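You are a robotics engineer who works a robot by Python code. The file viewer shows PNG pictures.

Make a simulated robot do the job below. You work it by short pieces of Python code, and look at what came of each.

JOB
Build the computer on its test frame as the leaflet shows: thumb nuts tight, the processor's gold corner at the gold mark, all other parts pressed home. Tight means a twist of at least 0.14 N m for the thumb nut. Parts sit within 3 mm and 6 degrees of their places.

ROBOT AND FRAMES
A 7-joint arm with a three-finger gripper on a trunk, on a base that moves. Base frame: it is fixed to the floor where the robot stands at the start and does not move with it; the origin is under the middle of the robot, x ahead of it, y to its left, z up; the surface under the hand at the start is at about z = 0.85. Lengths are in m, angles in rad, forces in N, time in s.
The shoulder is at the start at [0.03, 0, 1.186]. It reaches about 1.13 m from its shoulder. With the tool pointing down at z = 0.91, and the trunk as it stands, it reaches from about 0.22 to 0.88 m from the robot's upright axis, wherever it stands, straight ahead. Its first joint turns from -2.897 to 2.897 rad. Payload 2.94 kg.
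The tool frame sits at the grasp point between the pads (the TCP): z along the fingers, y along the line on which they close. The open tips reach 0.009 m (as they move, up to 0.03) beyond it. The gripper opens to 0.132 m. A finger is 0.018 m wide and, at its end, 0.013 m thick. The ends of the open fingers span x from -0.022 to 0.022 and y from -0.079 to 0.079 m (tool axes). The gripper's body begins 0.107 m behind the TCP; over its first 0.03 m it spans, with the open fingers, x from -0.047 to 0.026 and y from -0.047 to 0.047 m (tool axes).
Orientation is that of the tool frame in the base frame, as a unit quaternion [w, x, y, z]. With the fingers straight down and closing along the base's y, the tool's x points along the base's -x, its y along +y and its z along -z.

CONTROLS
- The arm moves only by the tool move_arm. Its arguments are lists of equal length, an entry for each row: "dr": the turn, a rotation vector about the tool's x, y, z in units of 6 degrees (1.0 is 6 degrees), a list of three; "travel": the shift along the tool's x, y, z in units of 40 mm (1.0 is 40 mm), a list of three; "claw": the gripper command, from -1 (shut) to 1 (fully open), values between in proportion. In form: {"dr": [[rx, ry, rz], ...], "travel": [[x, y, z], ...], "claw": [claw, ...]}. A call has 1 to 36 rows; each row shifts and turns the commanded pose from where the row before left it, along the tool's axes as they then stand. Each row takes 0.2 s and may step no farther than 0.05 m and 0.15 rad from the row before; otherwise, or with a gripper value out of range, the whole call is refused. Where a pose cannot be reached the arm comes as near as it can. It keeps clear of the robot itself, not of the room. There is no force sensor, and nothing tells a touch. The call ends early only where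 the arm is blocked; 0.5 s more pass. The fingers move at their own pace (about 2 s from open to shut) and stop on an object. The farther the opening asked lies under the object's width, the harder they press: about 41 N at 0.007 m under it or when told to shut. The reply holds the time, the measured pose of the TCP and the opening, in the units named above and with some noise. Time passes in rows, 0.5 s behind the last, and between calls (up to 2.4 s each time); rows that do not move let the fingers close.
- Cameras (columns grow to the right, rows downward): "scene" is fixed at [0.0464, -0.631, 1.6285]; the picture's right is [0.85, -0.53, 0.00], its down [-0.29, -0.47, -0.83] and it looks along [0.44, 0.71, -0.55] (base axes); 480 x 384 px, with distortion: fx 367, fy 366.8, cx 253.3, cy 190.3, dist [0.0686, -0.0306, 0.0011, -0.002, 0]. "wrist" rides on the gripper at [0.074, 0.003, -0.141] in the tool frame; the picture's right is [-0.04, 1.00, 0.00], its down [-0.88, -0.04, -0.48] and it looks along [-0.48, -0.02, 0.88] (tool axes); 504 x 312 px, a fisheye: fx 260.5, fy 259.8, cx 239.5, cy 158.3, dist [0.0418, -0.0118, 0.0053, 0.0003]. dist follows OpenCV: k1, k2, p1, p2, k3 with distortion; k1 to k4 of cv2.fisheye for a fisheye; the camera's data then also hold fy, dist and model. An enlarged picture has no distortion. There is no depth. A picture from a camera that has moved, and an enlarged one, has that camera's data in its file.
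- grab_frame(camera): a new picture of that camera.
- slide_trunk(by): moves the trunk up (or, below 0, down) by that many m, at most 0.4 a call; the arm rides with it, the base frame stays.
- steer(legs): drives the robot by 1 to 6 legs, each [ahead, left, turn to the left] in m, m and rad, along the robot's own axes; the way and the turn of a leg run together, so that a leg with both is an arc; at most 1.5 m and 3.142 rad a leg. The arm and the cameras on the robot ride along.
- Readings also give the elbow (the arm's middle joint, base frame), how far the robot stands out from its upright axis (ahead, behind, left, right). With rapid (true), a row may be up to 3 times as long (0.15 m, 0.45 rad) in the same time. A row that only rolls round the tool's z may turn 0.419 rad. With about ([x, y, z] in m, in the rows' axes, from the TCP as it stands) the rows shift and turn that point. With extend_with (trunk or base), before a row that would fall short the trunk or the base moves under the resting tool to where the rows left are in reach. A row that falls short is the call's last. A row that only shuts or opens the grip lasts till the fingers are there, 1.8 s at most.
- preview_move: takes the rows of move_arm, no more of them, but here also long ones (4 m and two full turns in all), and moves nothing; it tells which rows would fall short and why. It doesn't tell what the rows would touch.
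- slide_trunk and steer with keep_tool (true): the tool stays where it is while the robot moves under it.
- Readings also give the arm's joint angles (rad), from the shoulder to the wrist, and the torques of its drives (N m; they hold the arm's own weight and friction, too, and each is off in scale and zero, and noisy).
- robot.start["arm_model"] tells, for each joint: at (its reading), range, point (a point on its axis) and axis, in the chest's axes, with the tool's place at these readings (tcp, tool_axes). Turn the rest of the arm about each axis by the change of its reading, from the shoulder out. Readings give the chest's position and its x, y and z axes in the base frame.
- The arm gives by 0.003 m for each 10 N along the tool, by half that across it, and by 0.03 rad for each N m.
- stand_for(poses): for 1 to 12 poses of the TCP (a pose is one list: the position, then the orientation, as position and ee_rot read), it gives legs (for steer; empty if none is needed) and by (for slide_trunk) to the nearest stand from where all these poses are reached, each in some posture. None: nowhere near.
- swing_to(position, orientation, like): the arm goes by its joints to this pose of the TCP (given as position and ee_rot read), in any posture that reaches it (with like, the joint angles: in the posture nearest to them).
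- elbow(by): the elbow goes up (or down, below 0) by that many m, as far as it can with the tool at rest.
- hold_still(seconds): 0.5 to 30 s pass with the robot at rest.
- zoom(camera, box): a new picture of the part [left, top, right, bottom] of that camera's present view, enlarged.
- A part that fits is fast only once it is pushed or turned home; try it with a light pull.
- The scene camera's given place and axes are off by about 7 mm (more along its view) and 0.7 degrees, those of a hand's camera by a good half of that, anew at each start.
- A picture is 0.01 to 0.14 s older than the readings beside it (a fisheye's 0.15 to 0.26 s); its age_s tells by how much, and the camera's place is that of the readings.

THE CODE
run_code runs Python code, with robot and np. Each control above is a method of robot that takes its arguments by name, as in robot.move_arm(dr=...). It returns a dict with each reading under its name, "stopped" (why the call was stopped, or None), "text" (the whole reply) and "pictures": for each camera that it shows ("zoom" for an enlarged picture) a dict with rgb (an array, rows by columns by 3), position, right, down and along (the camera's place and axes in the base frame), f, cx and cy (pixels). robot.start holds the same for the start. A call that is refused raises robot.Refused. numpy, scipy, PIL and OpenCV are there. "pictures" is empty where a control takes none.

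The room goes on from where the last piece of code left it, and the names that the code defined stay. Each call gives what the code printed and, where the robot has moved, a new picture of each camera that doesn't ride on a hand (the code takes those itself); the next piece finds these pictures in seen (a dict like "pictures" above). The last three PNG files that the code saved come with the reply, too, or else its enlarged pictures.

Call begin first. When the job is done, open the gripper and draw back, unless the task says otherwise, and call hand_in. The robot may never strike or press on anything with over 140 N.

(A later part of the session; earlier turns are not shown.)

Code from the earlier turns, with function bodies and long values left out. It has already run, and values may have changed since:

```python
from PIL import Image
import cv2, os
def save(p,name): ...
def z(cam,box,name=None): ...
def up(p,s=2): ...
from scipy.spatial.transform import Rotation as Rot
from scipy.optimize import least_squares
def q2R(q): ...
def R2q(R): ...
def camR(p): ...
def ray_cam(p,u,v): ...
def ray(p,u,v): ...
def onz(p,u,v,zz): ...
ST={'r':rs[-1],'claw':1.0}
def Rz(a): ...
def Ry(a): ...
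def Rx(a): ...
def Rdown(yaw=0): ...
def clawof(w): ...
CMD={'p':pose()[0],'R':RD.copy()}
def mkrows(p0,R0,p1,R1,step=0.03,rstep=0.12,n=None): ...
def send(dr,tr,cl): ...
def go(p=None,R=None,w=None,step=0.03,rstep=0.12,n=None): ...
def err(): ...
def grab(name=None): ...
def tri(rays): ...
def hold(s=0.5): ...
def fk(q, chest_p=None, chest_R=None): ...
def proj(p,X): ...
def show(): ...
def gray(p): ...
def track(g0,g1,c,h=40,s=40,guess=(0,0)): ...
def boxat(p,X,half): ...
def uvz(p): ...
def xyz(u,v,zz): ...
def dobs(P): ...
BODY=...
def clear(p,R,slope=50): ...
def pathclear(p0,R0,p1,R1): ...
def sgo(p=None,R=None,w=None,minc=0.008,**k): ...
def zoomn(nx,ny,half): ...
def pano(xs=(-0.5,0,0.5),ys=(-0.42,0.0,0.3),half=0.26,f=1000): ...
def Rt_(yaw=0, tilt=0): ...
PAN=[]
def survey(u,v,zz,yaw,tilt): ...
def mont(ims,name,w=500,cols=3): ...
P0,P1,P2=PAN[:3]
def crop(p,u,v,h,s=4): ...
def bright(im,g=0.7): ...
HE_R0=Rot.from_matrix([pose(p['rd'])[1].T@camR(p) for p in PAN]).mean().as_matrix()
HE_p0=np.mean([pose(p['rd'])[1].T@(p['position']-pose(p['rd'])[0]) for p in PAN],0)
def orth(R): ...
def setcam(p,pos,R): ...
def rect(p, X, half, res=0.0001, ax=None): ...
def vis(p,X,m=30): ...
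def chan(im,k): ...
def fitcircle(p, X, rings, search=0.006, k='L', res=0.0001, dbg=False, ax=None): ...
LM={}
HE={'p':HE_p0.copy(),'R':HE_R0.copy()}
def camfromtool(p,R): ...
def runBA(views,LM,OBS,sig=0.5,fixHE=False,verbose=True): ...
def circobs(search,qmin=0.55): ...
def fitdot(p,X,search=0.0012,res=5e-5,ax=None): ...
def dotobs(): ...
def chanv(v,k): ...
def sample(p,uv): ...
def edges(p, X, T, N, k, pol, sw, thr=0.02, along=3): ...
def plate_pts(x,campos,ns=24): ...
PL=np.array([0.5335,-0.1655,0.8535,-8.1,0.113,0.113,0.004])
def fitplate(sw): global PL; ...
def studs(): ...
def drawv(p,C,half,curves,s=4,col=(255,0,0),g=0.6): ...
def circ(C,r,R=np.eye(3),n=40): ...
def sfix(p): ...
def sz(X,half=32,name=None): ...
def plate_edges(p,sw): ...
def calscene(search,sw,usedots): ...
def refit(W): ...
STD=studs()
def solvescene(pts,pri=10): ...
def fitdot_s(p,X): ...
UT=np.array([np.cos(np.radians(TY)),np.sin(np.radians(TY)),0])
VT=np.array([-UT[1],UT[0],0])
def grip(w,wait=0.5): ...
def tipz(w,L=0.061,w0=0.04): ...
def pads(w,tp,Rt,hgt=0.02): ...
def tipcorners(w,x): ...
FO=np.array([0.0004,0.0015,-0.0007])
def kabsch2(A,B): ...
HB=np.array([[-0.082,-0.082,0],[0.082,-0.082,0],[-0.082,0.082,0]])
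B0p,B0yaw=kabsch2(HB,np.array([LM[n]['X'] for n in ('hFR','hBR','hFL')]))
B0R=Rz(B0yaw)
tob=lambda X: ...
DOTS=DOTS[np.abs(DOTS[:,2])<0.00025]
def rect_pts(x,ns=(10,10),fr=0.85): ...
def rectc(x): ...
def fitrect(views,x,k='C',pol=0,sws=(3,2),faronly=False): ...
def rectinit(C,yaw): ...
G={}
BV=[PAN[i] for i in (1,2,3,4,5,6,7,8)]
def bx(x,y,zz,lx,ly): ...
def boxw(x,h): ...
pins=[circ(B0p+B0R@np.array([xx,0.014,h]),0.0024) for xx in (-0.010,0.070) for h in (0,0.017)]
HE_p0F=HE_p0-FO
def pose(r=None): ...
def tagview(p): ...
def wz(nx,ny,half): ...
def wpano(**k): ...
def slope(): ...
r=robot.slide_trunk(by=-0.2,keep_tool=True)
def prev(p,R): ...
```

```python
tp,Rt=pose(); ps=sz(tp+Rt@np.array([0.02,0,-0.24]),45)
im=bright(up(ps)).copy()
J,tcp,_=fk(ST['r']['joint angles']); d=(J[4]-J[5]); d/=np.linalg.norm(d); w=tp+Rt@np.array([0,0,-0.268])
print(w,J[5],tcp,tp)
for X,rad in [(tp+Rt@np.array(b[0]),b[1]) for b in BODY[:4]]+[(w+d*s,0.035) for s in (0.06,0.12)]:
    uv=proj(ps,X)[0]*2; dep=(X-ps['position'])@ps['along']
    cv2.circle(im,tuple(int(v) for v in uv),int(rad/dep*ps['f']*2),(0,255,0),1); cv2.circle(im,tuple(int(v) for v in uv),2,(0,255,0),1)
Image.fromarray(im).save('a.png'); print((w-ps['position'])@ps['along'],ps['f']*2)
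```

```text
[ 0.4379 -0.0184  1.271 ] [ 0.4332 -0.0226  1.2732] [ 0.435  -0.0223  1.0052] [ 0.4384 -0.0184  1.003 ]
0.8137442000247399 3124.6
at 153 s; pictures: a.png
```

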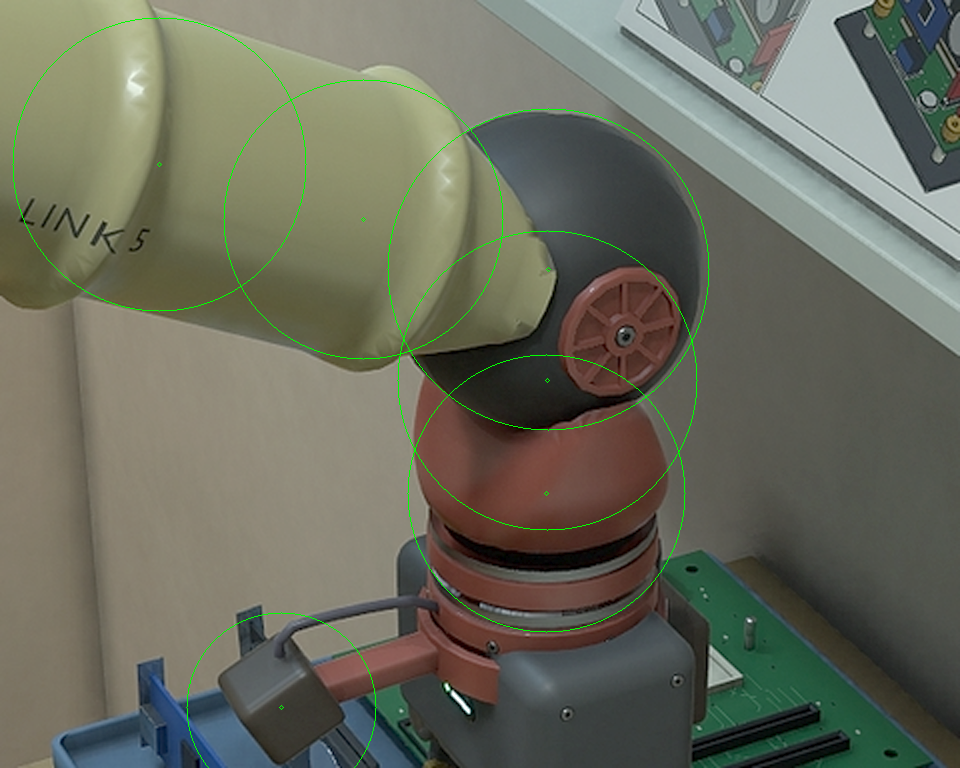

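```python
KF=dict(b=np.array([-0.0015,0.001,0.003]),br=np.radians([0,-0.12,-0.1]),v=0.001**2,vr=0.002**2,last=None)
def est(): return CMD['p']+KF['b'],Rot.from_rotvec(KF['br']).as_matrix()@CMD['R']
def kf_read():
    r=ST['r']
    if KF['last'] is not None and np.linalg.norm(np.array(r['position'])-KF['last'])<0.00035: return
    KF['last']=np.array(r['position']); p,R=pose(); g=KF['v']/(KF['v']+0.0008**2); gr=KF['vr']/(KF['vr']+0.002**2)
    KF['b']=KF['b']+g*(p-CMD['p']-KF['b']); KF['v']*=1-g
    KF['br']=KF['br']+gr*(Rot.from_matrix(R@CMD['R'].T).as_rotvec()-KF['br']); KF['vr']*=1-gr
def clear(p,R,sl=None):
    P=np.array([p+R@np.array(b[0]) for b in BODY]); rr=np.array([b[1] for b in BODY])
    w=P[0]; h=np.array([0.03,0,0])-w; h[2]=0; h/=np.linalg.norm(h); sl=SLOPE[0] if sl is None else sl
    d=h*np.cos(np.radians(sl))+np.array([0,0,np.sin(np.radians(sl))])
    P=np.vstack([P,[w+d*s for s in (0.025,0.05,0.075,0.1,0.13,0.16)]]); rr=np.r_[rr,[0.04]*6]
    return float((dobs(P)-rr).min())
SLOPE=[38]; ZSH0=1.202
def mv(p=None,R=None,w=None,d=None,free=True,minc=0.004,wait=0.5,**k):
    e,eR=est(); p1=e if p is None else np.array(p,float); R1=eR if R is None else R
    if d is not None: p1=p1+np.array(d)
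    c=pathclear(e,eR,p1,R1)
    if c<minc and c<clear(e,eR)-0.0005: raise Exception('shelf clearance %.4f'%c)
    dist=np.linalg.norm(p1-e); ang=np.linalg.norm(Rot.from_matrix(R1@eR.T).as_rotvec())
    r=go(p1-KF['b'],Rot.from_rotvec(-KF['br']).as_matrix()@R1,w,**k)
    if r['stopped']: print(r['text']); raise Exception('stopped')
    if wait: hold(wait)
    KF['v']+=(0.0002+min(0.012*dist+0.001*ang,0.002))**2; KF['vr']+=(0.0002+min(0.008*dist+0.002*ang,0.003))**2
    dev=(pose()[0]-est()[0])*1000
    if np.linalg.norm(dev)>6: print('!! reading off by',dev.round(1))
    if free: kf_read()
    return dev
def fmask(p,extra=()):
    tp,Rt=p['tool']; w=p['w']; t=tipz(w); m=np.zeros(p['rgb'].shape[:2],np.uint8); H=[]
    for s,hx in((-1,0.0115),(1,0.0245)):
        H.append([[x,s*y,zz] for x in(-hx,hx) for y,zz in((w/2-0.001,t+0.001),(w/2+0.015,t+0.001),(w/2+0.022,t-0.02),(w/2+0.022,t-0.085),(w/2-0.001,t-0.085))])
        H.append([[x,s*y,zz] for x in(-hx,hx) for y,zz in((w/2-0.002,t-0.07),(w/2+0.022,t-0.07),(0.015,-0.105),(0.045,-0.105))])
    for h in H+list(extra):
        X=tp+np.array(h)@Rt.T; cv2.fillConvexPoly(m,cv2.convexHull(proj(p,X).clip(-2e4,2e4).astype(np.int32)),1)
    yy=int(p['cy']+0.5*p['f'])
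    if yy<m.shape[0]: m[max(yy,0):]=1
    return cv2.dilate(m,np.ones((9,9),np.uint8))
def seen_(p,X,m=6):
    X=np.atleast_2d(X); uv=proj(p,X); H,Wd=p['rgb'].shape[:2]
    ok=((X-p['position'])@p['along']>0.04)&(uv[:,0]>m)&(uv[:,0]<Wd-m-1)&(uv[:,1]>m)&(uv[:,1]<H-m-1)
    if 'mask' in p: ok[ok]=p['mask'][uv[ok,1].astype(int),uv[ok,0].astype(int)]==0
    return ok
WORLD=dict(circles={n:l for n,l in LM.items() if n[0] in 'sn' or n=='bat'},board=(B0p,B0R),plate=True,edges=[])
def localize(views,extra=(),update=True,verbose=True,plate=None,dots=True):
    if isinstance(views,dict): views=[views]
    p0,R0=est(); sp=max(np.sqrt(KF['v']),0.0005); sr=max(np.sqrt(KF['vr']),0.001); x=np.zeros(6)
    plate=WORLD['plate'] if plate is None else plate
    def setall(x):
        tp=p0+x[:3]*1e-3; tR=Rot.from_rotvec(x[3:]*1e-3).as_matrix()@R0
        for v in views: v['tool']=(tp,tR); setcam(v,*camfromtool(tp,tR))
    setall(x)
    for v in views: v['mask']=fmask(v,extra); v['f32']=v['rgb'].astype(np.float32)
    for it,(s,sw) in enumerate([(0.003,14),(0.001,4),(0.001,3)]):
        pts=[];eds=[]
        for v in views:
            for nm,l in WORLD['circles'].items():
                if seen_(v,circ(l['X'],l['rings'][0][0],n=12)).mean()>0.8:
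                    o=fitcircle(v,l['X'],l['rings'],s,l['k'])
                    if o and o['q']>0.5: pts.append((v,l['X'],o['uv'],0.5*l.get('sig',1)*v['f']/1000))
            if WORLD['board'] is not None and dots:
                Xd=WORLD['board'][0]+DOTS@WORLD['board'][1].T
                for X in Xd[seen_(v,Xd,14)]:
                    o=fitdot(v,X,0.0025 if it==0 else 0.0008)
                    if o: pts.append((v,X,o['uv'],0.35*v['f']/1000))
            if plate:
                X,T,N=plate_pts(PL,v['position'],40); m=seen_(v,X,sw+5)
                if m.any():
                    X,T,N=X[m],T[m],N[m]; ok,uv,n=edges(v,X,T,N,'RB',-1,int(sw*v['f']/1000+0.5),thr=0.05)
                    if ok.any(): eds.append((v,X[ok],uv[ok],n[ok]))
        def fun(x):
            setall(x); r=[((proj(v,X)[0]-uv)/sg) for v,X,uv,sg in pts]+[np.sum((proj(v,X)-uv)*n,1)/(0.9*v['f']/1000) for v,X,uv,n in eds]
            r=np.concatenate(r) if r else np.zeros(0); c=3 if it==0 else 1.5
            return np.r_[np.sign(r)*c*np.sqrt(np.log1p((r/c)**2)),x[:3]*1e-3/sp,x[3:]*1e-3/sr]
        if it==0:
            so=least_squares(fun,x); 
        else: so=least_squares(fun,x)
        x=so.x; setall(x)
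    for v in views: del v['f32']
    sd=np.sqrt(np.diag(np.linalg.inv(so.jac.T@so.jac))); tp,tR=views[0]['tool']
    if verbose: print('loc d',x.round(2),'sd',sd[:3].round(2),'pts',len(pts),'edges',sum(len(e[1]) for e in eds),'med',np.median(np.abs(so.fun)).round(2))
    if update:
        KF['b']=tp-CMD['p']; KF['br']=Rot.from_matrix(tR@CMD['R'].T).as_rotvec(); KF['v']=(max(sd[:3].max(),0.15)*1e-3)**2; KF['vr']=(max(sd[3:].max(),0.4)*1e-3)**2
    return tp,tR
def tippose(T,R,w): return np.array(T)-R[:,2]*tipz(w)
def tipof(w=None):
    p,R=est(); return p+R[:,2]*tipz(ST['r']['opening'] if w is None else w)
for k,B in STD.items(): print(k,uvz(B),[round(clear(tippose(B+[0,0,0.042],Rt_(0,t),0.013),Rt_(0,t)),4) for t in (0,14,16,18,20,22)])
s=LM['s1']['X']; print(uvz(s))
mv(tippose(s+[0,0,0.025],Rt_(0),0.03),Rt_(0),w=0.03); show(); print(slope())
V=wpano(ys=(-0.42,0.05)); localize(V); im=V['rgb'].copy(); im[V['mask']>0]//=2; mont([bright(im)],'a.png',w=900,cols=1)
```

```text
FL [ 0.4669 -0.0367  0.8563] [0.0703, 0.1423, 0.1488, 0.1552, 0.1618, 0.1685]
FR [ 0.4564 -0.2003  0.8563] [0.0809, 0.1512, 0.1574, 0.164, 0.1707, 0.1775]
BL [ 0.6306 -0.0473  0.8563] [-0.04, -0.0162, -0.0065, 0.0036, 0.0138, 0.0241]
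BR [ 0.62   -0.2109  0.8563] [-0.04, -0.0073, 0.0028, 0.0131, 0.0234, 0.0338]
[0.5074 0.1597 0.8688]
t 156.4 p [0.5193, 0.1198, 0.9234] q [0.0, 0.038, 0.999, -0.001] open 0.03 err [-0.2  0.2  3.5] [-0.11 -0.12 -0.26] base [-0.001, 0.0004, -0.003] [0.0052, 0.0022, 0.9918]
34.96209511803255
loc d [ 0.1  -0.86 -0.69 -1.   -0.06 -2.41] sd [0.07 0.07 0.08] pts 13 edges 0 med 0.3
at 156 s; pictures: scene, a.png
```

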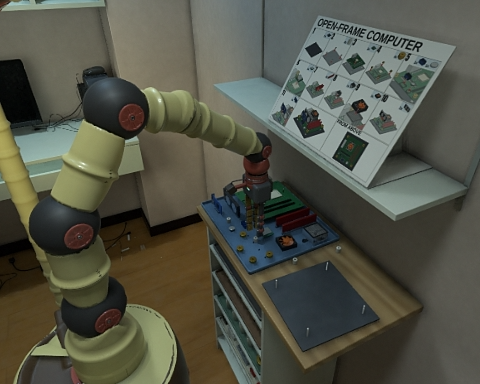

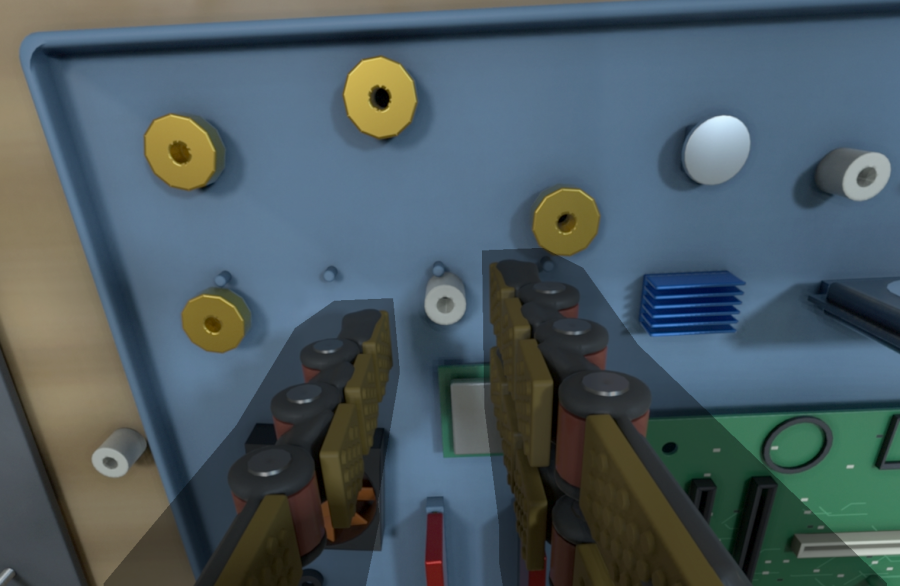

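```python
def center_view(half=0.17,ny=-0.11): return wz(0.0,ny,half)
def servo(p,R,tol=0.0003,n=3,pan=dict(ys=(-0.42,0.05)),extra=(),**k):
    for i in range(n):
        V=wpano(**pan); tp,tR=localize(V,extra,**k); e=np.array(p)-tp; er=np.degrees(np.linalg.norm(Rot.from_matrix(R@tR.T).as_rotvec()))
        print('   err',(e*1000).round(2),round(er,2))
        if np.linalg.norm(e)<tol and er<0.3 or i==n-1: return V
        mv(p,R)
R=Rt_(0); s=LM['s1']['X']
mv(tippose(s+[0,0,0.004],R,0.013),R,w=0.022,step=0.01)
V=servo(tippose(s+[0,0,0.004],R,0.013),R,n=1)
mv(tippose(s+[0,0,-0.0095],R,0.013),R,step=0.005)
V=servo(tippose(s+[0,0,-0.0095],R,0.013),R,n=1)
c=center_view(); ps=sz(s); mont([bright(c['rgb']),bright(ps['rgb'])],'a.png',w=500,cols=2)
```

```text
loc d [-1.14  0.45  0.21  1.15 -0.47  2.99] sd [0.06 0.07 0.08] pts 8 edges 0 med 0.82
   err [ 1.58 -0.61 -0.1 ] 0.24
loc d [ 0.11  0.19  0.52  0.9  -0.74  2.78] sd [0.05 0.06 0.08] pts 7 edges 0 med 0.77
   err [-0.09 -0.17 -0.68] 0.23
at 160 s; pictures: scene, a.png
```

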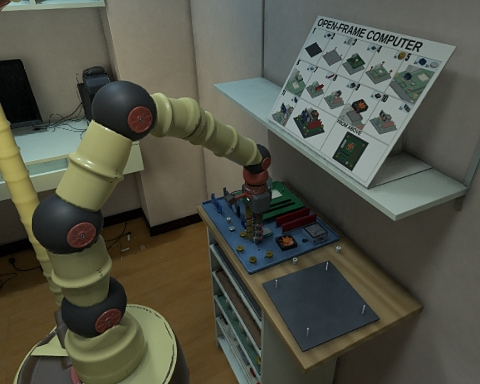

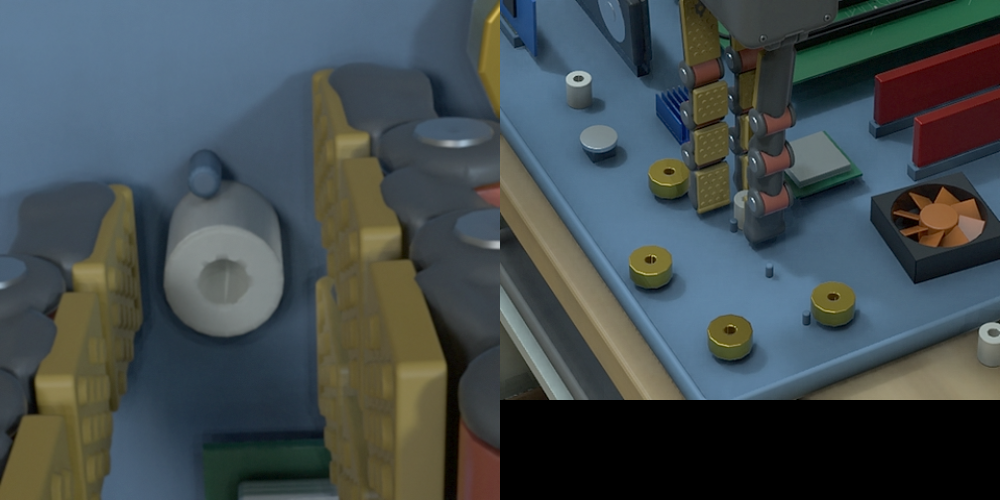

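```python
print(grip(0.010,0.8)); c0=center_view()
mv(d=[0,0,0.012],step=0.006); mv(d=[0,0,0.04]); c=center_view(); print(ST['r']['opening'])
def inhand_circle(c,Xt,rings,k='R',search=0.003,Rp=np.eye(3)):
    # Xt: guess of the circle centre in the tool frame; Rp: part axes in the tool frame (columns 0,1 span the face)
    tp,Rt=c['tool']; o=fitcircle(c,tp+Rt@np.array(Xt),rings,search,k,dbg=True,ax=(Rt@Rp[:,0],Rt@Rp[:,1]))
    return Rt.T@(o['X']-tp),o
Xt,o=inhand_circle(c,[0,0.001,tipz(0.013)-0.0088],[(0.0071,1),(0.0028,-1)]); print(Xt*1000,o['r'],o['q'])
Xt0,o0=inhand_circle(c0,[0,0.001,tipz(0.013)-0.0088],[(0.0071,1),(0.0028,-1)]); print(Xt0*1000,o0['r'],o0['q'])
mont([bright(c0['rgb']),bright(c['rgb']),o['im']],'a.png',w=500)
```

```text
0.0115
0.0115
[-0.2527  0.9513 19.6874] [0.0069 0.0028] 0.6319444444444444
[-0.3252  1.0279 19.6874] [0.0072 0.0028] 0.4444444444444444
at 164 s; pictures: scene, a.png
```

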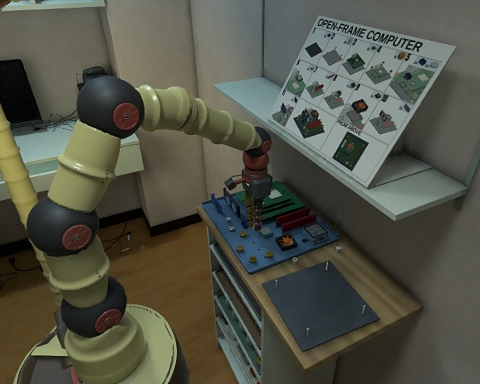

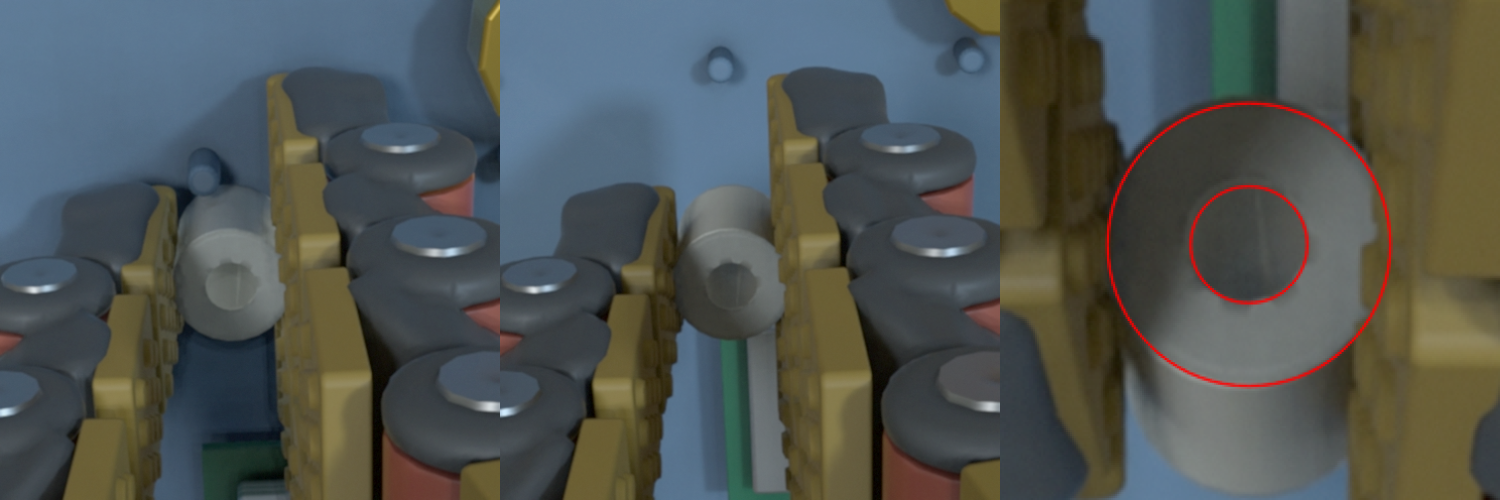

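```python
del WORLD['circles']['s1']
HELD=dict(p=np.array([-0.00025,0.001,0.0347]),R=np.eye(3))  # bottom centre of the held part in the tool frame
def heldat(X,R): return np.array(X)-R@HELD['p']
def studcurves(B): 
    return [circ(B,0.0024),circ(B+[0,0,0.0296],0.0024)]
def spacercurves(tp,Rt):
    b=tp+Rt@HELD['p']; Rp=Rt@HELD['R']; return [circ(b,0.0071,Rp),circ(b-Rp[:,2]*0.015,0.0071,Rp),circ(b-Rp[:,2]*0.015,0.0028,Rp)]
def look(X,curves,name='a.png',hw=0.02,shalf=50):
    tp,Rt=est(); cp,cR=camfromtool(tp,Rt); n=cR.T@(np.array(X)-cp)
    c=wz(n[0]/n[2],n[1]/n[2],0.17); setcam(c,cp,cR); c['tool']=(tp,Rt); ps=sz(X)
    h=hw/n[2]*c['f']
    mont([drawv(c,X,h,curves,300/h),drawv(ps,X,shalf,curves,300/shalf)],name,w=600,cols=2); return c,ps
B=STD['FL']; R=Rt_(0)
mv(heldat(B+[0,0,0.05],R),R); mv(heldat(B+[0,0,0.036],R),R,step=0.01)
V=servo(heldat(B+[0,0,0.036],R),R)
c,ps=look(B+[0,0,0.028],studcurves(B)+spacercurves(*est()))
```

```text
loc d [-1.    0.56  0.24  0.    0.19 -1.99] sd [0.08 0.15 0.16] pts 2 edges 42 med 0.27
   err [ 1.69 -1.23 -1.56] 0.21
loc d [ 0.52 -0.13 -0.07 -0.81 -0.06  3.41] sd [0.07 0.13 0.15] pts 2 edges 42 med 0.2
   err [-0.52  0.19 -0.01] 0.24
loc d [-0.79 -0.09  0.13 -0.97  0.21  3.48] sd [0.07 0.13 0.15] pts 2 edges 42 med 0.25
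   err [ 0.84  0.11 -0.08] 0.24
at 170 s; pictures: scene, a.png
```

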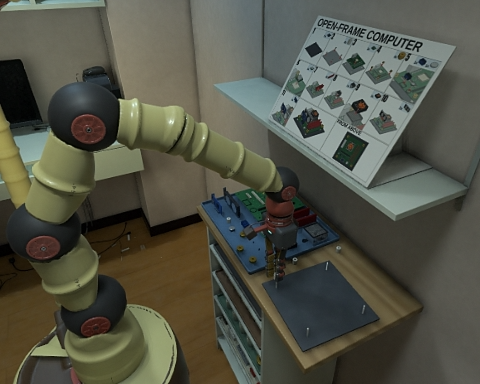

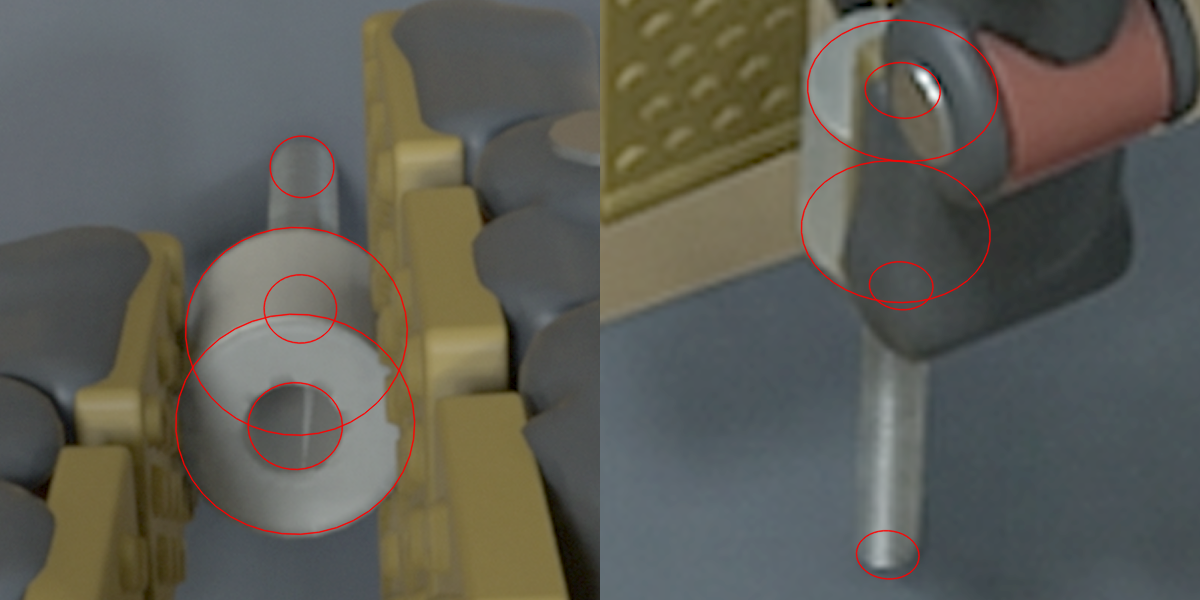

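```python
def mvp(p=None,**k): return mv(p,None,**k)   # position only, keeps the orientation command
def servo_held(X,tol=0.0004,n=3,pan=dict(ys=(-0.42,0.05)),extra=(),ztol=0.001,**k):
    for i in range(n):
        V=wpano(**pan); tp,tR=localize(V,extra,**k); e=np.array(X)-(tp+tR@HELD['p'])
        print('   err',(e*1000).round(2))
        if (np.linalg.norm(e[:2])<tol and abs(e[2])<ztol) or i==n-1: return V
        mvp(tp+e*0.85)
def toheld(X,**k):
    tp,tR=est(); return mvp(heldat(X,tR),**k)
toheld(B+[0,0,0.0335]); V=servo_held(B+[0,0,0.0335])
toheld(B+[0,0,0.029],step=0.002); V=servo_held(B+[0,0,0.029],n=1)
c,ps=look(B+[0,0,0.028],studcurves(B)+spacercurves(*est())); show(); print(ST['r']['joint torques'])
```

```text
loc d [-0.63 -0.36  0.25 -0.69  0.11  0.71] sd [0.07 0.12 0.15] pts 2 edges 40 med 0.29
   err [ 0.6   0.52 -0.23]
loc d [ 0.44 -0.06 -0.21  0.01  0.02  0.18] sd [0.07 0.12 0.15] pts 2 edges 40 med 0.25
   err [-0.35  0.14  0.18]
loc d [-0.12 -0.36 -0.41 -0.35  0.14  0.32] sd [0.07 0.13 0.16] pts 2 edges 36 med 0.3
   err [0.05 0.32 0.36]
t 173.5 p [0.4637, -0.073, 0.9197] q [-0.001, 0.035, 0.999, 0.001] open 0.0115 err [-1.2  0.6  3. ] [ 0.11 -0.01  0.21] base [-0.001, 0.0004, -0.003] [0.0033, 0.0001, 0.9916]
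[-0.12, -17.33, -16.81, -9.3, 0.09, 0.87, -0.43]
at 174 s; pictures: scene, a.png
```

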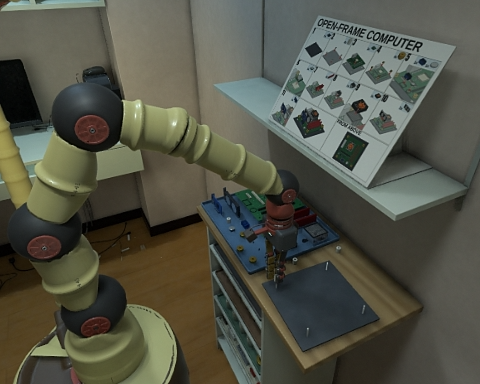

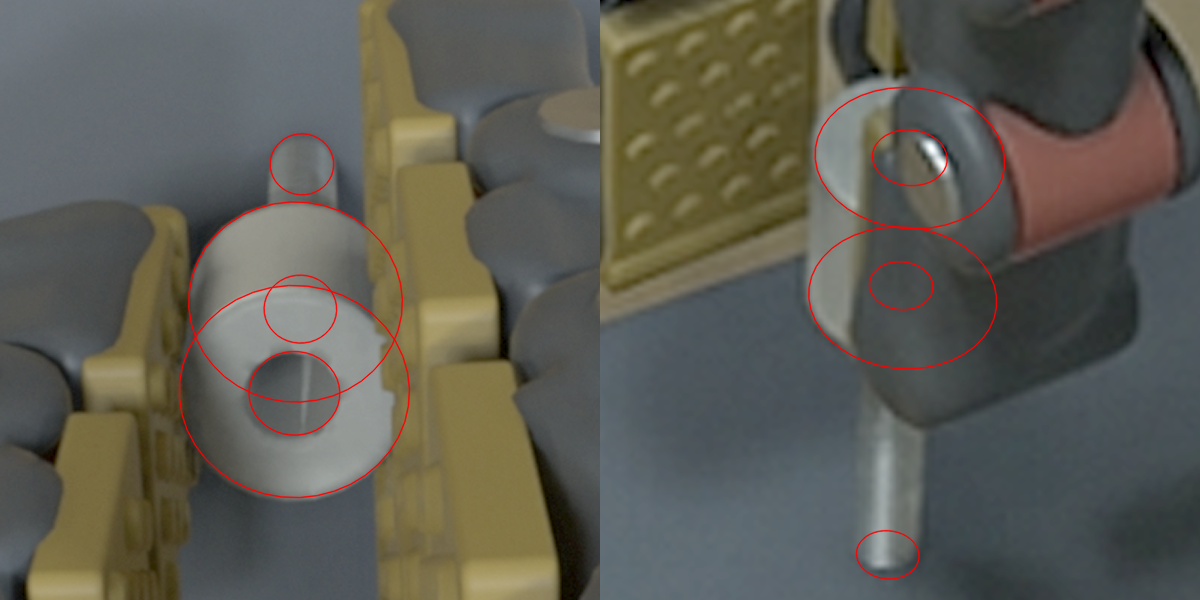

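```python
toheld(B+[0,0,0.022],step=0.003); V=servo_held(B+[0,0,0.022],n=1)
toheld(B+[0,0,0.010],step=0.003); V=servo_held(B+[0,0,0.010],n=1)
toheld(B+[0,0,0.0005],step=0.003); V=servo_held(B+[0,0,0.0005],n=1)
c,ps=look(B+[0,0,0.015],studcurves(B)+spacercurves(*est())); show(); print(ST['r']['joint torques'])
```

```text
loc d [-0.04  0.36 -0.09 -0.06  0.11  0.41] sd [0.09 0.13 0.28] pts 2 edges 33 med 0.33
   err [ 0.16 -0.41  0.03]
loc d [ 0.65  0.42  0.09 -0.11 -0.    0.65] sd [0.08 0.12 0.26] pts 2 edges 31 med 0.3
   err [-0.93 -0.19 -0.22]
loc d [-0.05 -0.49 -0.33 -0.28  0.05  0.41] sd [0.09 0.15 0.27] pts 2 edges 29 med 0.35
   err [0.08 0.28 0.39]
t 178.3 p [0.4629, -0.0723, 0.8905] q [-0.001, 0.035, 0.999, 0.001] open 0.0115 err [-1.3  1.6  2.1] [ 0.11 -0.01  0.21] base [-0.001, 0.0004, -0.003] [0.0035, 0.0001, 0.9916]
[0.23, -18.17, -16.21, -7.73, 0.09, 1.0, -0.36]
at 178 s; pictures: scene, a.png
```

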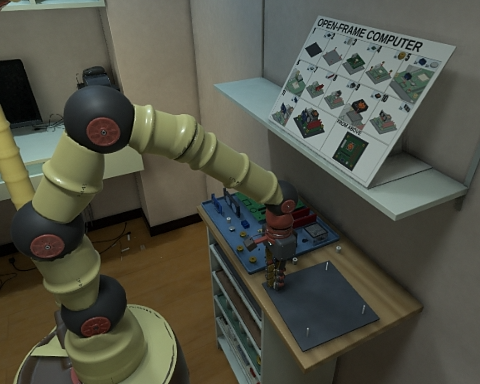

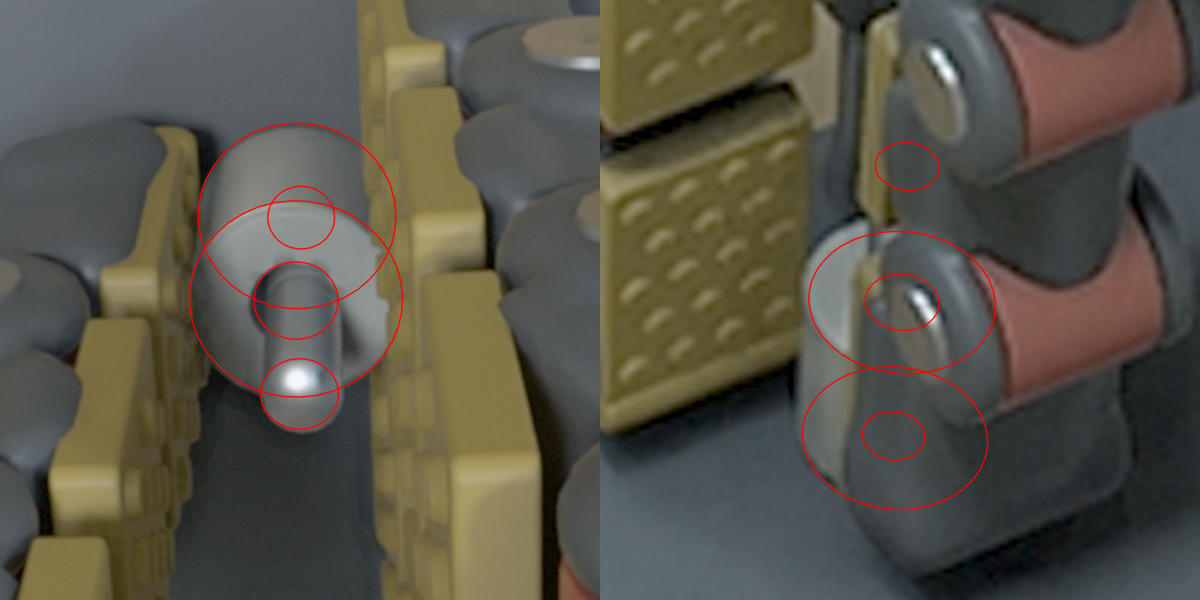

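```python
mvp(d=[0,0,-0.001],free=False); grip(0.024); mvp(d=[0,0,0.06],step=0.015)
V=wpano(ys=(-0.42,0.05)); localize(V)
o=fitcircle(V,B+[0,0,0.015],[(0.0071,1)],0.002,'R'); print((o['X']-B)*1000,o['r'],o['q'])
Xc=xyz(0.50,0.37,0.885)
mont([drawv(PAN[i],Xc,h,[],350/h) for i,h in ((1,300),(4,260),(5,240),(7,300))],'a.png',w=700,cols=2)
print([proj(PAN[i],Xc)[0] for i in (1,4,5,7)])
```

```text
loc d [-0.76  0.53  0.67 -0.06 -0.41 -5.67] sd [0.1  0.16 0.15] pts 2 edges 57 med 0.3
[ 0.0018 -0.9084 15.    ] [0.0072] 0.9444444444444444
[array([939.3654, 485.5927]), array([1053.1228,  837.2236]), array([684.9986, 960.7259]), array([784.8733, 472.6026])]
at 182 s; pictures: scene, a.png
```

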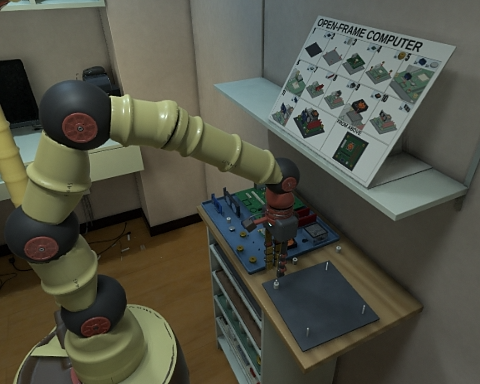

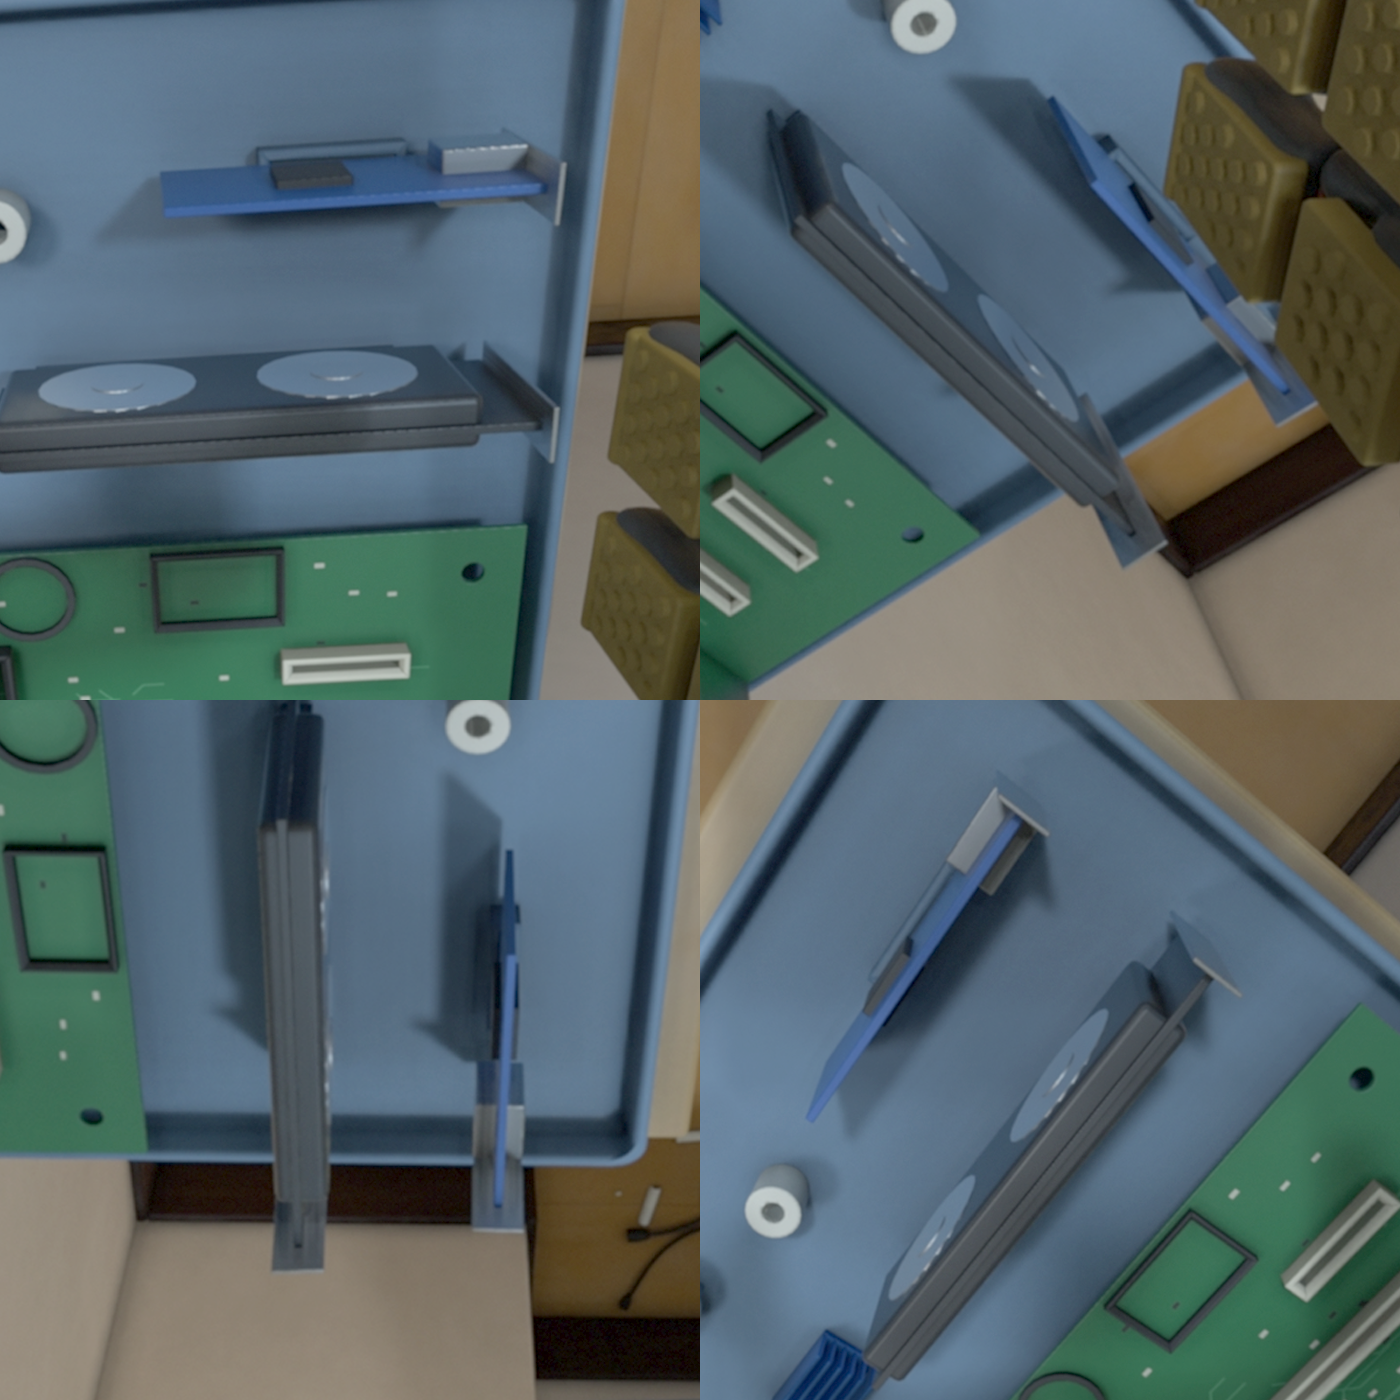

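```python
HH={1:300,4:260,5:240,7:300}
def rr(i,x,y,X=Xc,S=350):
    u0,v0=proj(PAN[i],X)[0]; h=HH[i]; s=S/h; return ray(PAN[i],u0-h+x/s,v0-h+y/s)
CP={}
for nm,d in dict(netTR={1:(168,214),4:(394,184),5:(511,258),7:(111,418)},netBR={1:(162,174),4:(351,100),5:(509,151)},netTL={1:(542,187),4:(586,390),5:(498,505),7:(317,119)},netBrF={1:(565,164),5:(523,530),7:(297,91)},netBrB={1:(558,223),5:(474,529),7:(348,133)},gBrF={1:(557,406),4:(466,545),5:(324,570),7:(495,260)},gBrB={1:(552,461),4:(424,567),5:(273,570),7:(541,295)},gTL={1:(538,426),4:(432,532),5:(298,547),7:(507,280)},gTR={4:(93,232),5:(283,121)}).items():
    X,e=tri([rr(i,*a) for i,a in d.items()]); CP[nm]=X; print(nm,uvz(X),e)
for n,l in LM.items():
    if n[0] in 'snb': print(n,uvz(l['X']))
print(uvz(B0p))
```

```text
netTR [0.4647 0.3301 0.8985] [0.14, 0.16, 0.2, 0.03]
netBR [0.4635 0.3298 0.8611] [0.28, 0.3, 0.16]
netTL [0.4643 0.4055 0.8986] [0.16, 0.11, 0.13, 0.14]
netBrF [0.4586 0.4076 0.904 ] [0.4, 0.09, 0.43]
netBrB [0.4702 0.4075 0.9039] [0.09, 0.08, 0.05]
gBrF [0.5046 0.4072 0.9164] [0.4, 0.58, 0.45, 0.27]
gBrB [0.5162 0.4074 0.9161] [0.27, 0.25, 0.26, 0.2]
gTL [0.5105 0.4053 0.911 ] [0.21, 0.41, 0.26, 0.21]
gTR [0.5104 0.284  0.9171] [1.39, 1.39]
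nA [0.4562 0.0818 0.8666]
nB [0.4442 0.1437 0.8666]
nC [0.4823 0.1998 0.8665]
nD [0.5112 0.0788 0.8665]
s1 [0.5074 0.1597 0.8688]
s2 [0.4723 0.2907 0.8688]
s3 [0.5678 0.0235 0.865 ]
s4 [0.7145 0.0038 0.8649]
bat [0.4633 0.2457 0.8637]
[0.6483 0.3237 0.8729]
at 182 s; pictures: none, as the robot has not moved
```

```python
def servo(p,tol=0.0004,n=3,pan=dict(ys=(-0.42,0.05)),extra=(),ztol=0.0007,**k):
    for i in range(n):
        V=wpano(**pan); tp,tR=localize(V,extra,**k); e=np.array(p)-tp
        print('   err',(e*1000).round(2))
        if (np.linalg.norm(e[:2])<tol and abs(e[2])<ztol) or i==n-1: return V
        mvp(tp+e*0.85)
WORLD['circles']['sFL']=dict(X=o['X'],rings=[(0.0071,1)],k='R',sig=2)
R=Rt_(0); s=LM['s2']['X']
mv(tippose(xyz(0.467,0.0,0.93),R,0.013),R,w=0.022)
mv(tippose([s[0],s[1],0.93],R,0.013),R); V=servo(est()[0],n=1)
mvp(tippose(s+[0,0,0.005],R,0.013),step=0.012); V=servo(tippose(s+[0,0,0.005],R,0.013),n=1)
mvp(tippose(s+[0,0,-0.009],R,0.013),step=0.005); V=servo(tippose(s+[0,0,-0.009],R,0.013),n=2,tol=0.0006)
c=center_view(); tz=(est()[1].T@(s-est()[0]))[2]; print(tz)
print(grip(0.010,0.8)); del WORLD['circles']['s2']
mvp(d=[0,0,0.012],step=0.006); mvp(d=[0,0,0.06],step=0.015); c1=center_view()
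Xt,o=inhand_circle(c1,[0,0.001,tz],[(0.0071,1),(0.0028,-1)]); print(Xt*1000,o['r'],o['q'])
mont([bright(c['rgb']),bright(c1['rgb']),o['im']],'a.png',w=400)
```

```text
loc d [ 0.31  0.62 -0.3   0.86 -1.24  0.7 ] sd [0.12 0.15 0.19] pts 10 edges 0 med 0.23
   err [-0.31 -0.62  0.3 ]
loc d [ 1.88 -1.31 -0.67  0.27  0.07 -0.41] sd [0.11 0.08 0.2 ] pts 4 edges 0 med 0.41
   err [-3.21  2.4   0.64]
loc d [-0.51 -0.35 -0.29  0.27  0.1  -0.3 ] sd [0.12 0.09 0.26] pts 3 edges 0 med 0.43
   err [0.65 0.21 0.28]
loc d [-0.52 -0.21 -0.28  0.25  0.1  -0.24] sd [0.12 0.09 0.26] pts 3 edges 0 med 0.34
   err [0.61 0.24 0.32]
0.019166910787034273
0.012
[-3.2433  2.4139 19.1669] [0.0069 0.0027] 0.2569444444444444
at 196 s; pictures: scene, a.png
```

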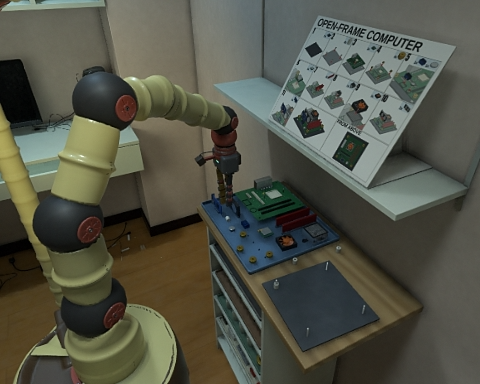

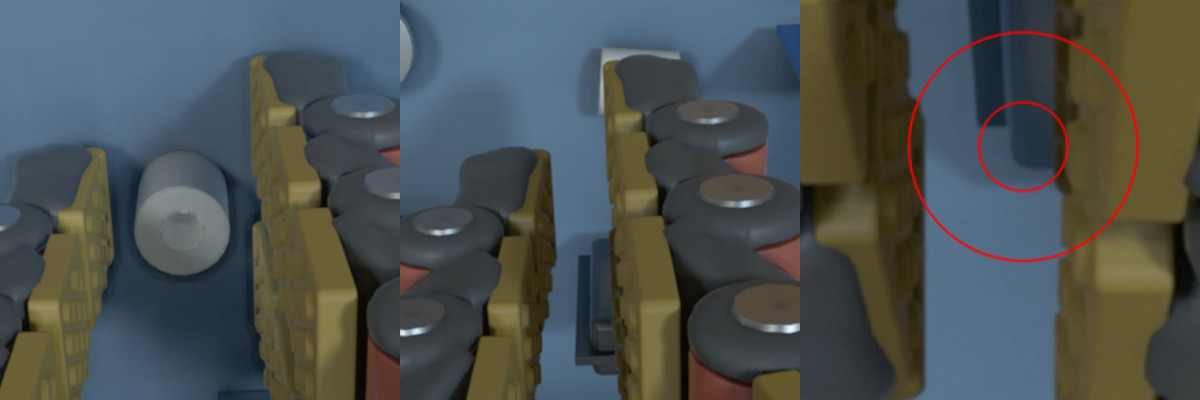

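```python
show(); 
ps=sz(LM['s2']['X']); 
grip(0.06); V=wpano(ys=(-0.42,0.05)); localize(V)
mont([bright(up(ps))],'a.png',w=800,cols=1); mont([bright(V['rgb'])],'b.png',w=1100,cols=1)
```

```text
t 195.9 p [0.4901, 0.2531, 0.9597] q [0.0, 0.036, 0.999, 0.0] open 0.0083 err [-2.5 -0.   2.9] [ 0.06 -0.02 -0.03] base [-0.001, 0.0004, -0.003] [0.0035, 0.0016, 0.9926]
loc d [ 0.42 -0.23 -0.11 -0.23 -0.27  0.64] sd [0.11 0.12 0.14] pts 16 edges 0 med 0.18
at 198 s; pictures: scene, a.png, b.png
```

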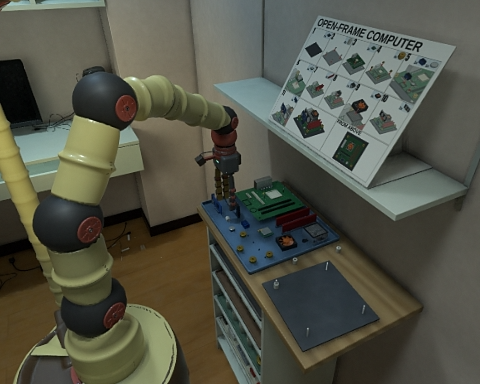

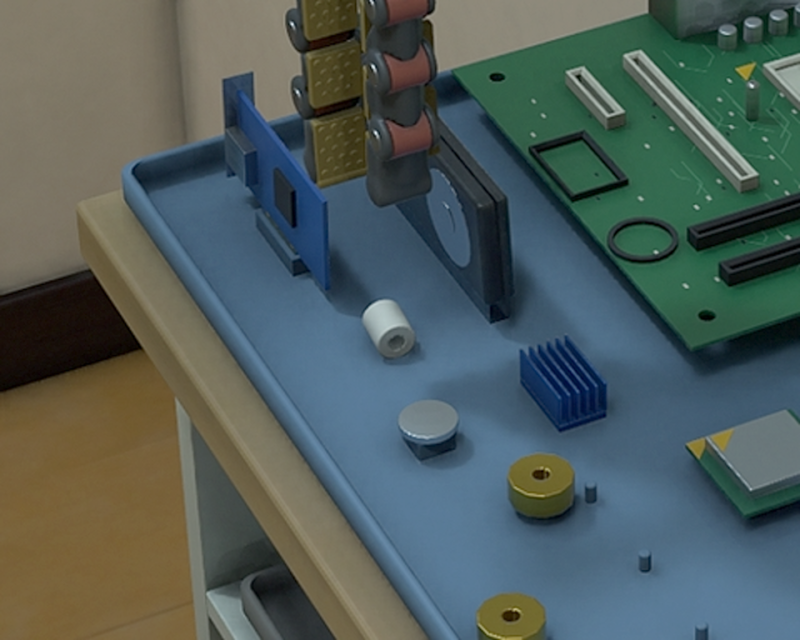

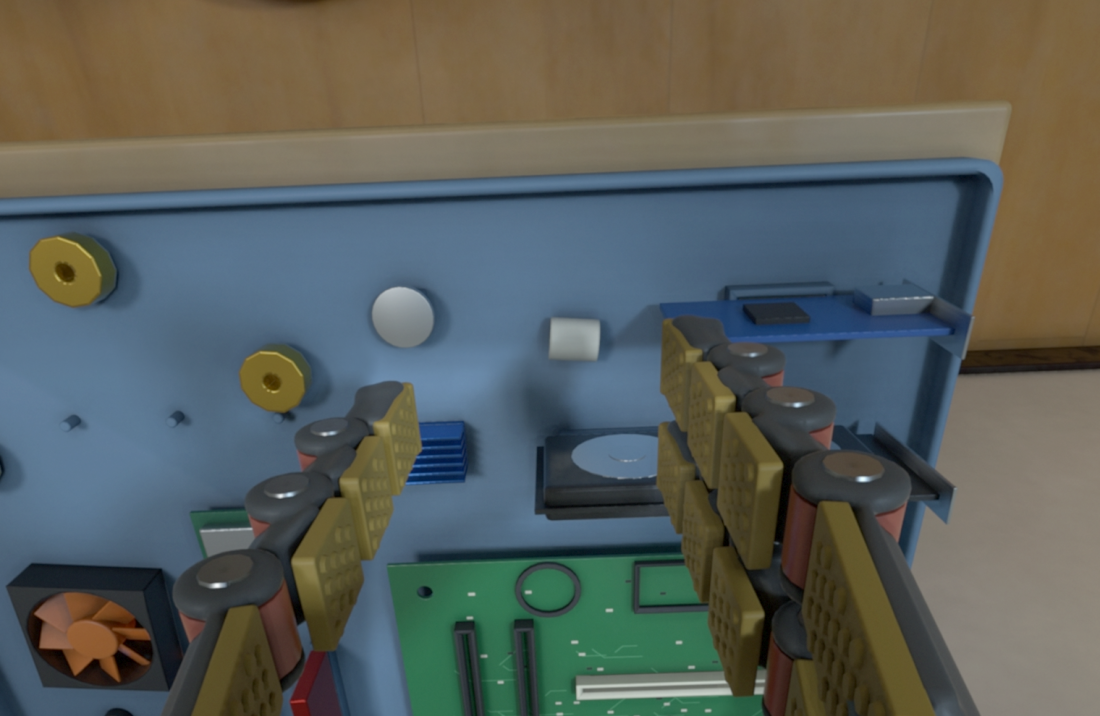

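```python
print('cabinet floor corner',uvz(onz(PAN[19],243,35,0)),uvz(onz(PAN[19],283,215,0)), 'table corner',uvz(onz(PAN[19],157,232,0.85)))
RH=np.stack([np.array([0,0,1.]),UT,VT],1)
pH=STD['FR']+[0,0,0.05]-RH[:,2]*0.023
print(robot.stand_for(poses=[[*pH,*R2q(RH)]])['text'])
for a in (0,20,40):
    Rr=Rz(a)@RH; print(a,prev(STD['FR']+[0,0,0.05]-Rr[:,2]*0.023,Rr)['text'])
X=onz(V,574*1520/1100,340*1520/1100,0.861); print(uvz(X))
mont([bright(rect(V,X,0.02,1e-4,(-UT,-VT))),bright(PAN[18]['rgb'])],'a.png',w=500,cols=2)
```

```text
cabinet floor corner [ 0.2905 -0.5863  0.    ] [ 0.4415 -0.5929  0.    ] table corner [ 0.4089 -0.2589  0.85  ]
legs: []
by: 0.0
0 would fall short: row 4 (row 4: joint 6 at its end (1 is at the shoulder); short by 0.004 m and 0.017 rad; the last pose is in reach with the trunk moved by 0.05 m; with extend_with the robot looks for a place from which the rows are in reach)
20 would fall short: row 4 (row 4: joint 6 at its end (1 is at the shoulder); short by 0.074 m and 0.279 rad; no clear posture reaches the last pose from here; it does with the base 0.1 m ahead and 0.0 to the left and the trunk moved by 0.15; it does with the tool turned by [-0.175, -0.052, -0.192] rad about the base axes; with extend_with the robot looks for a place from which the rows are in reach)
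40 would fall short: row 4 (row 4: joint 6 at its end (1 is at the shoulder); short by 0.112 m and 0.384 rad; no clear posture reaches the last pose from here; it does with the base 0.071 m ahead and -0.071 to the left and the trunk moved by 0.15; it does with the tool turned by [-0.297, -0.209, -0.367] rad about the base axes; with extend_with the robot looks for a place from which the rows are in reach)
[0.4738 0.3012 0.861 ]
at 198 s; pictures: scene, a.png
```

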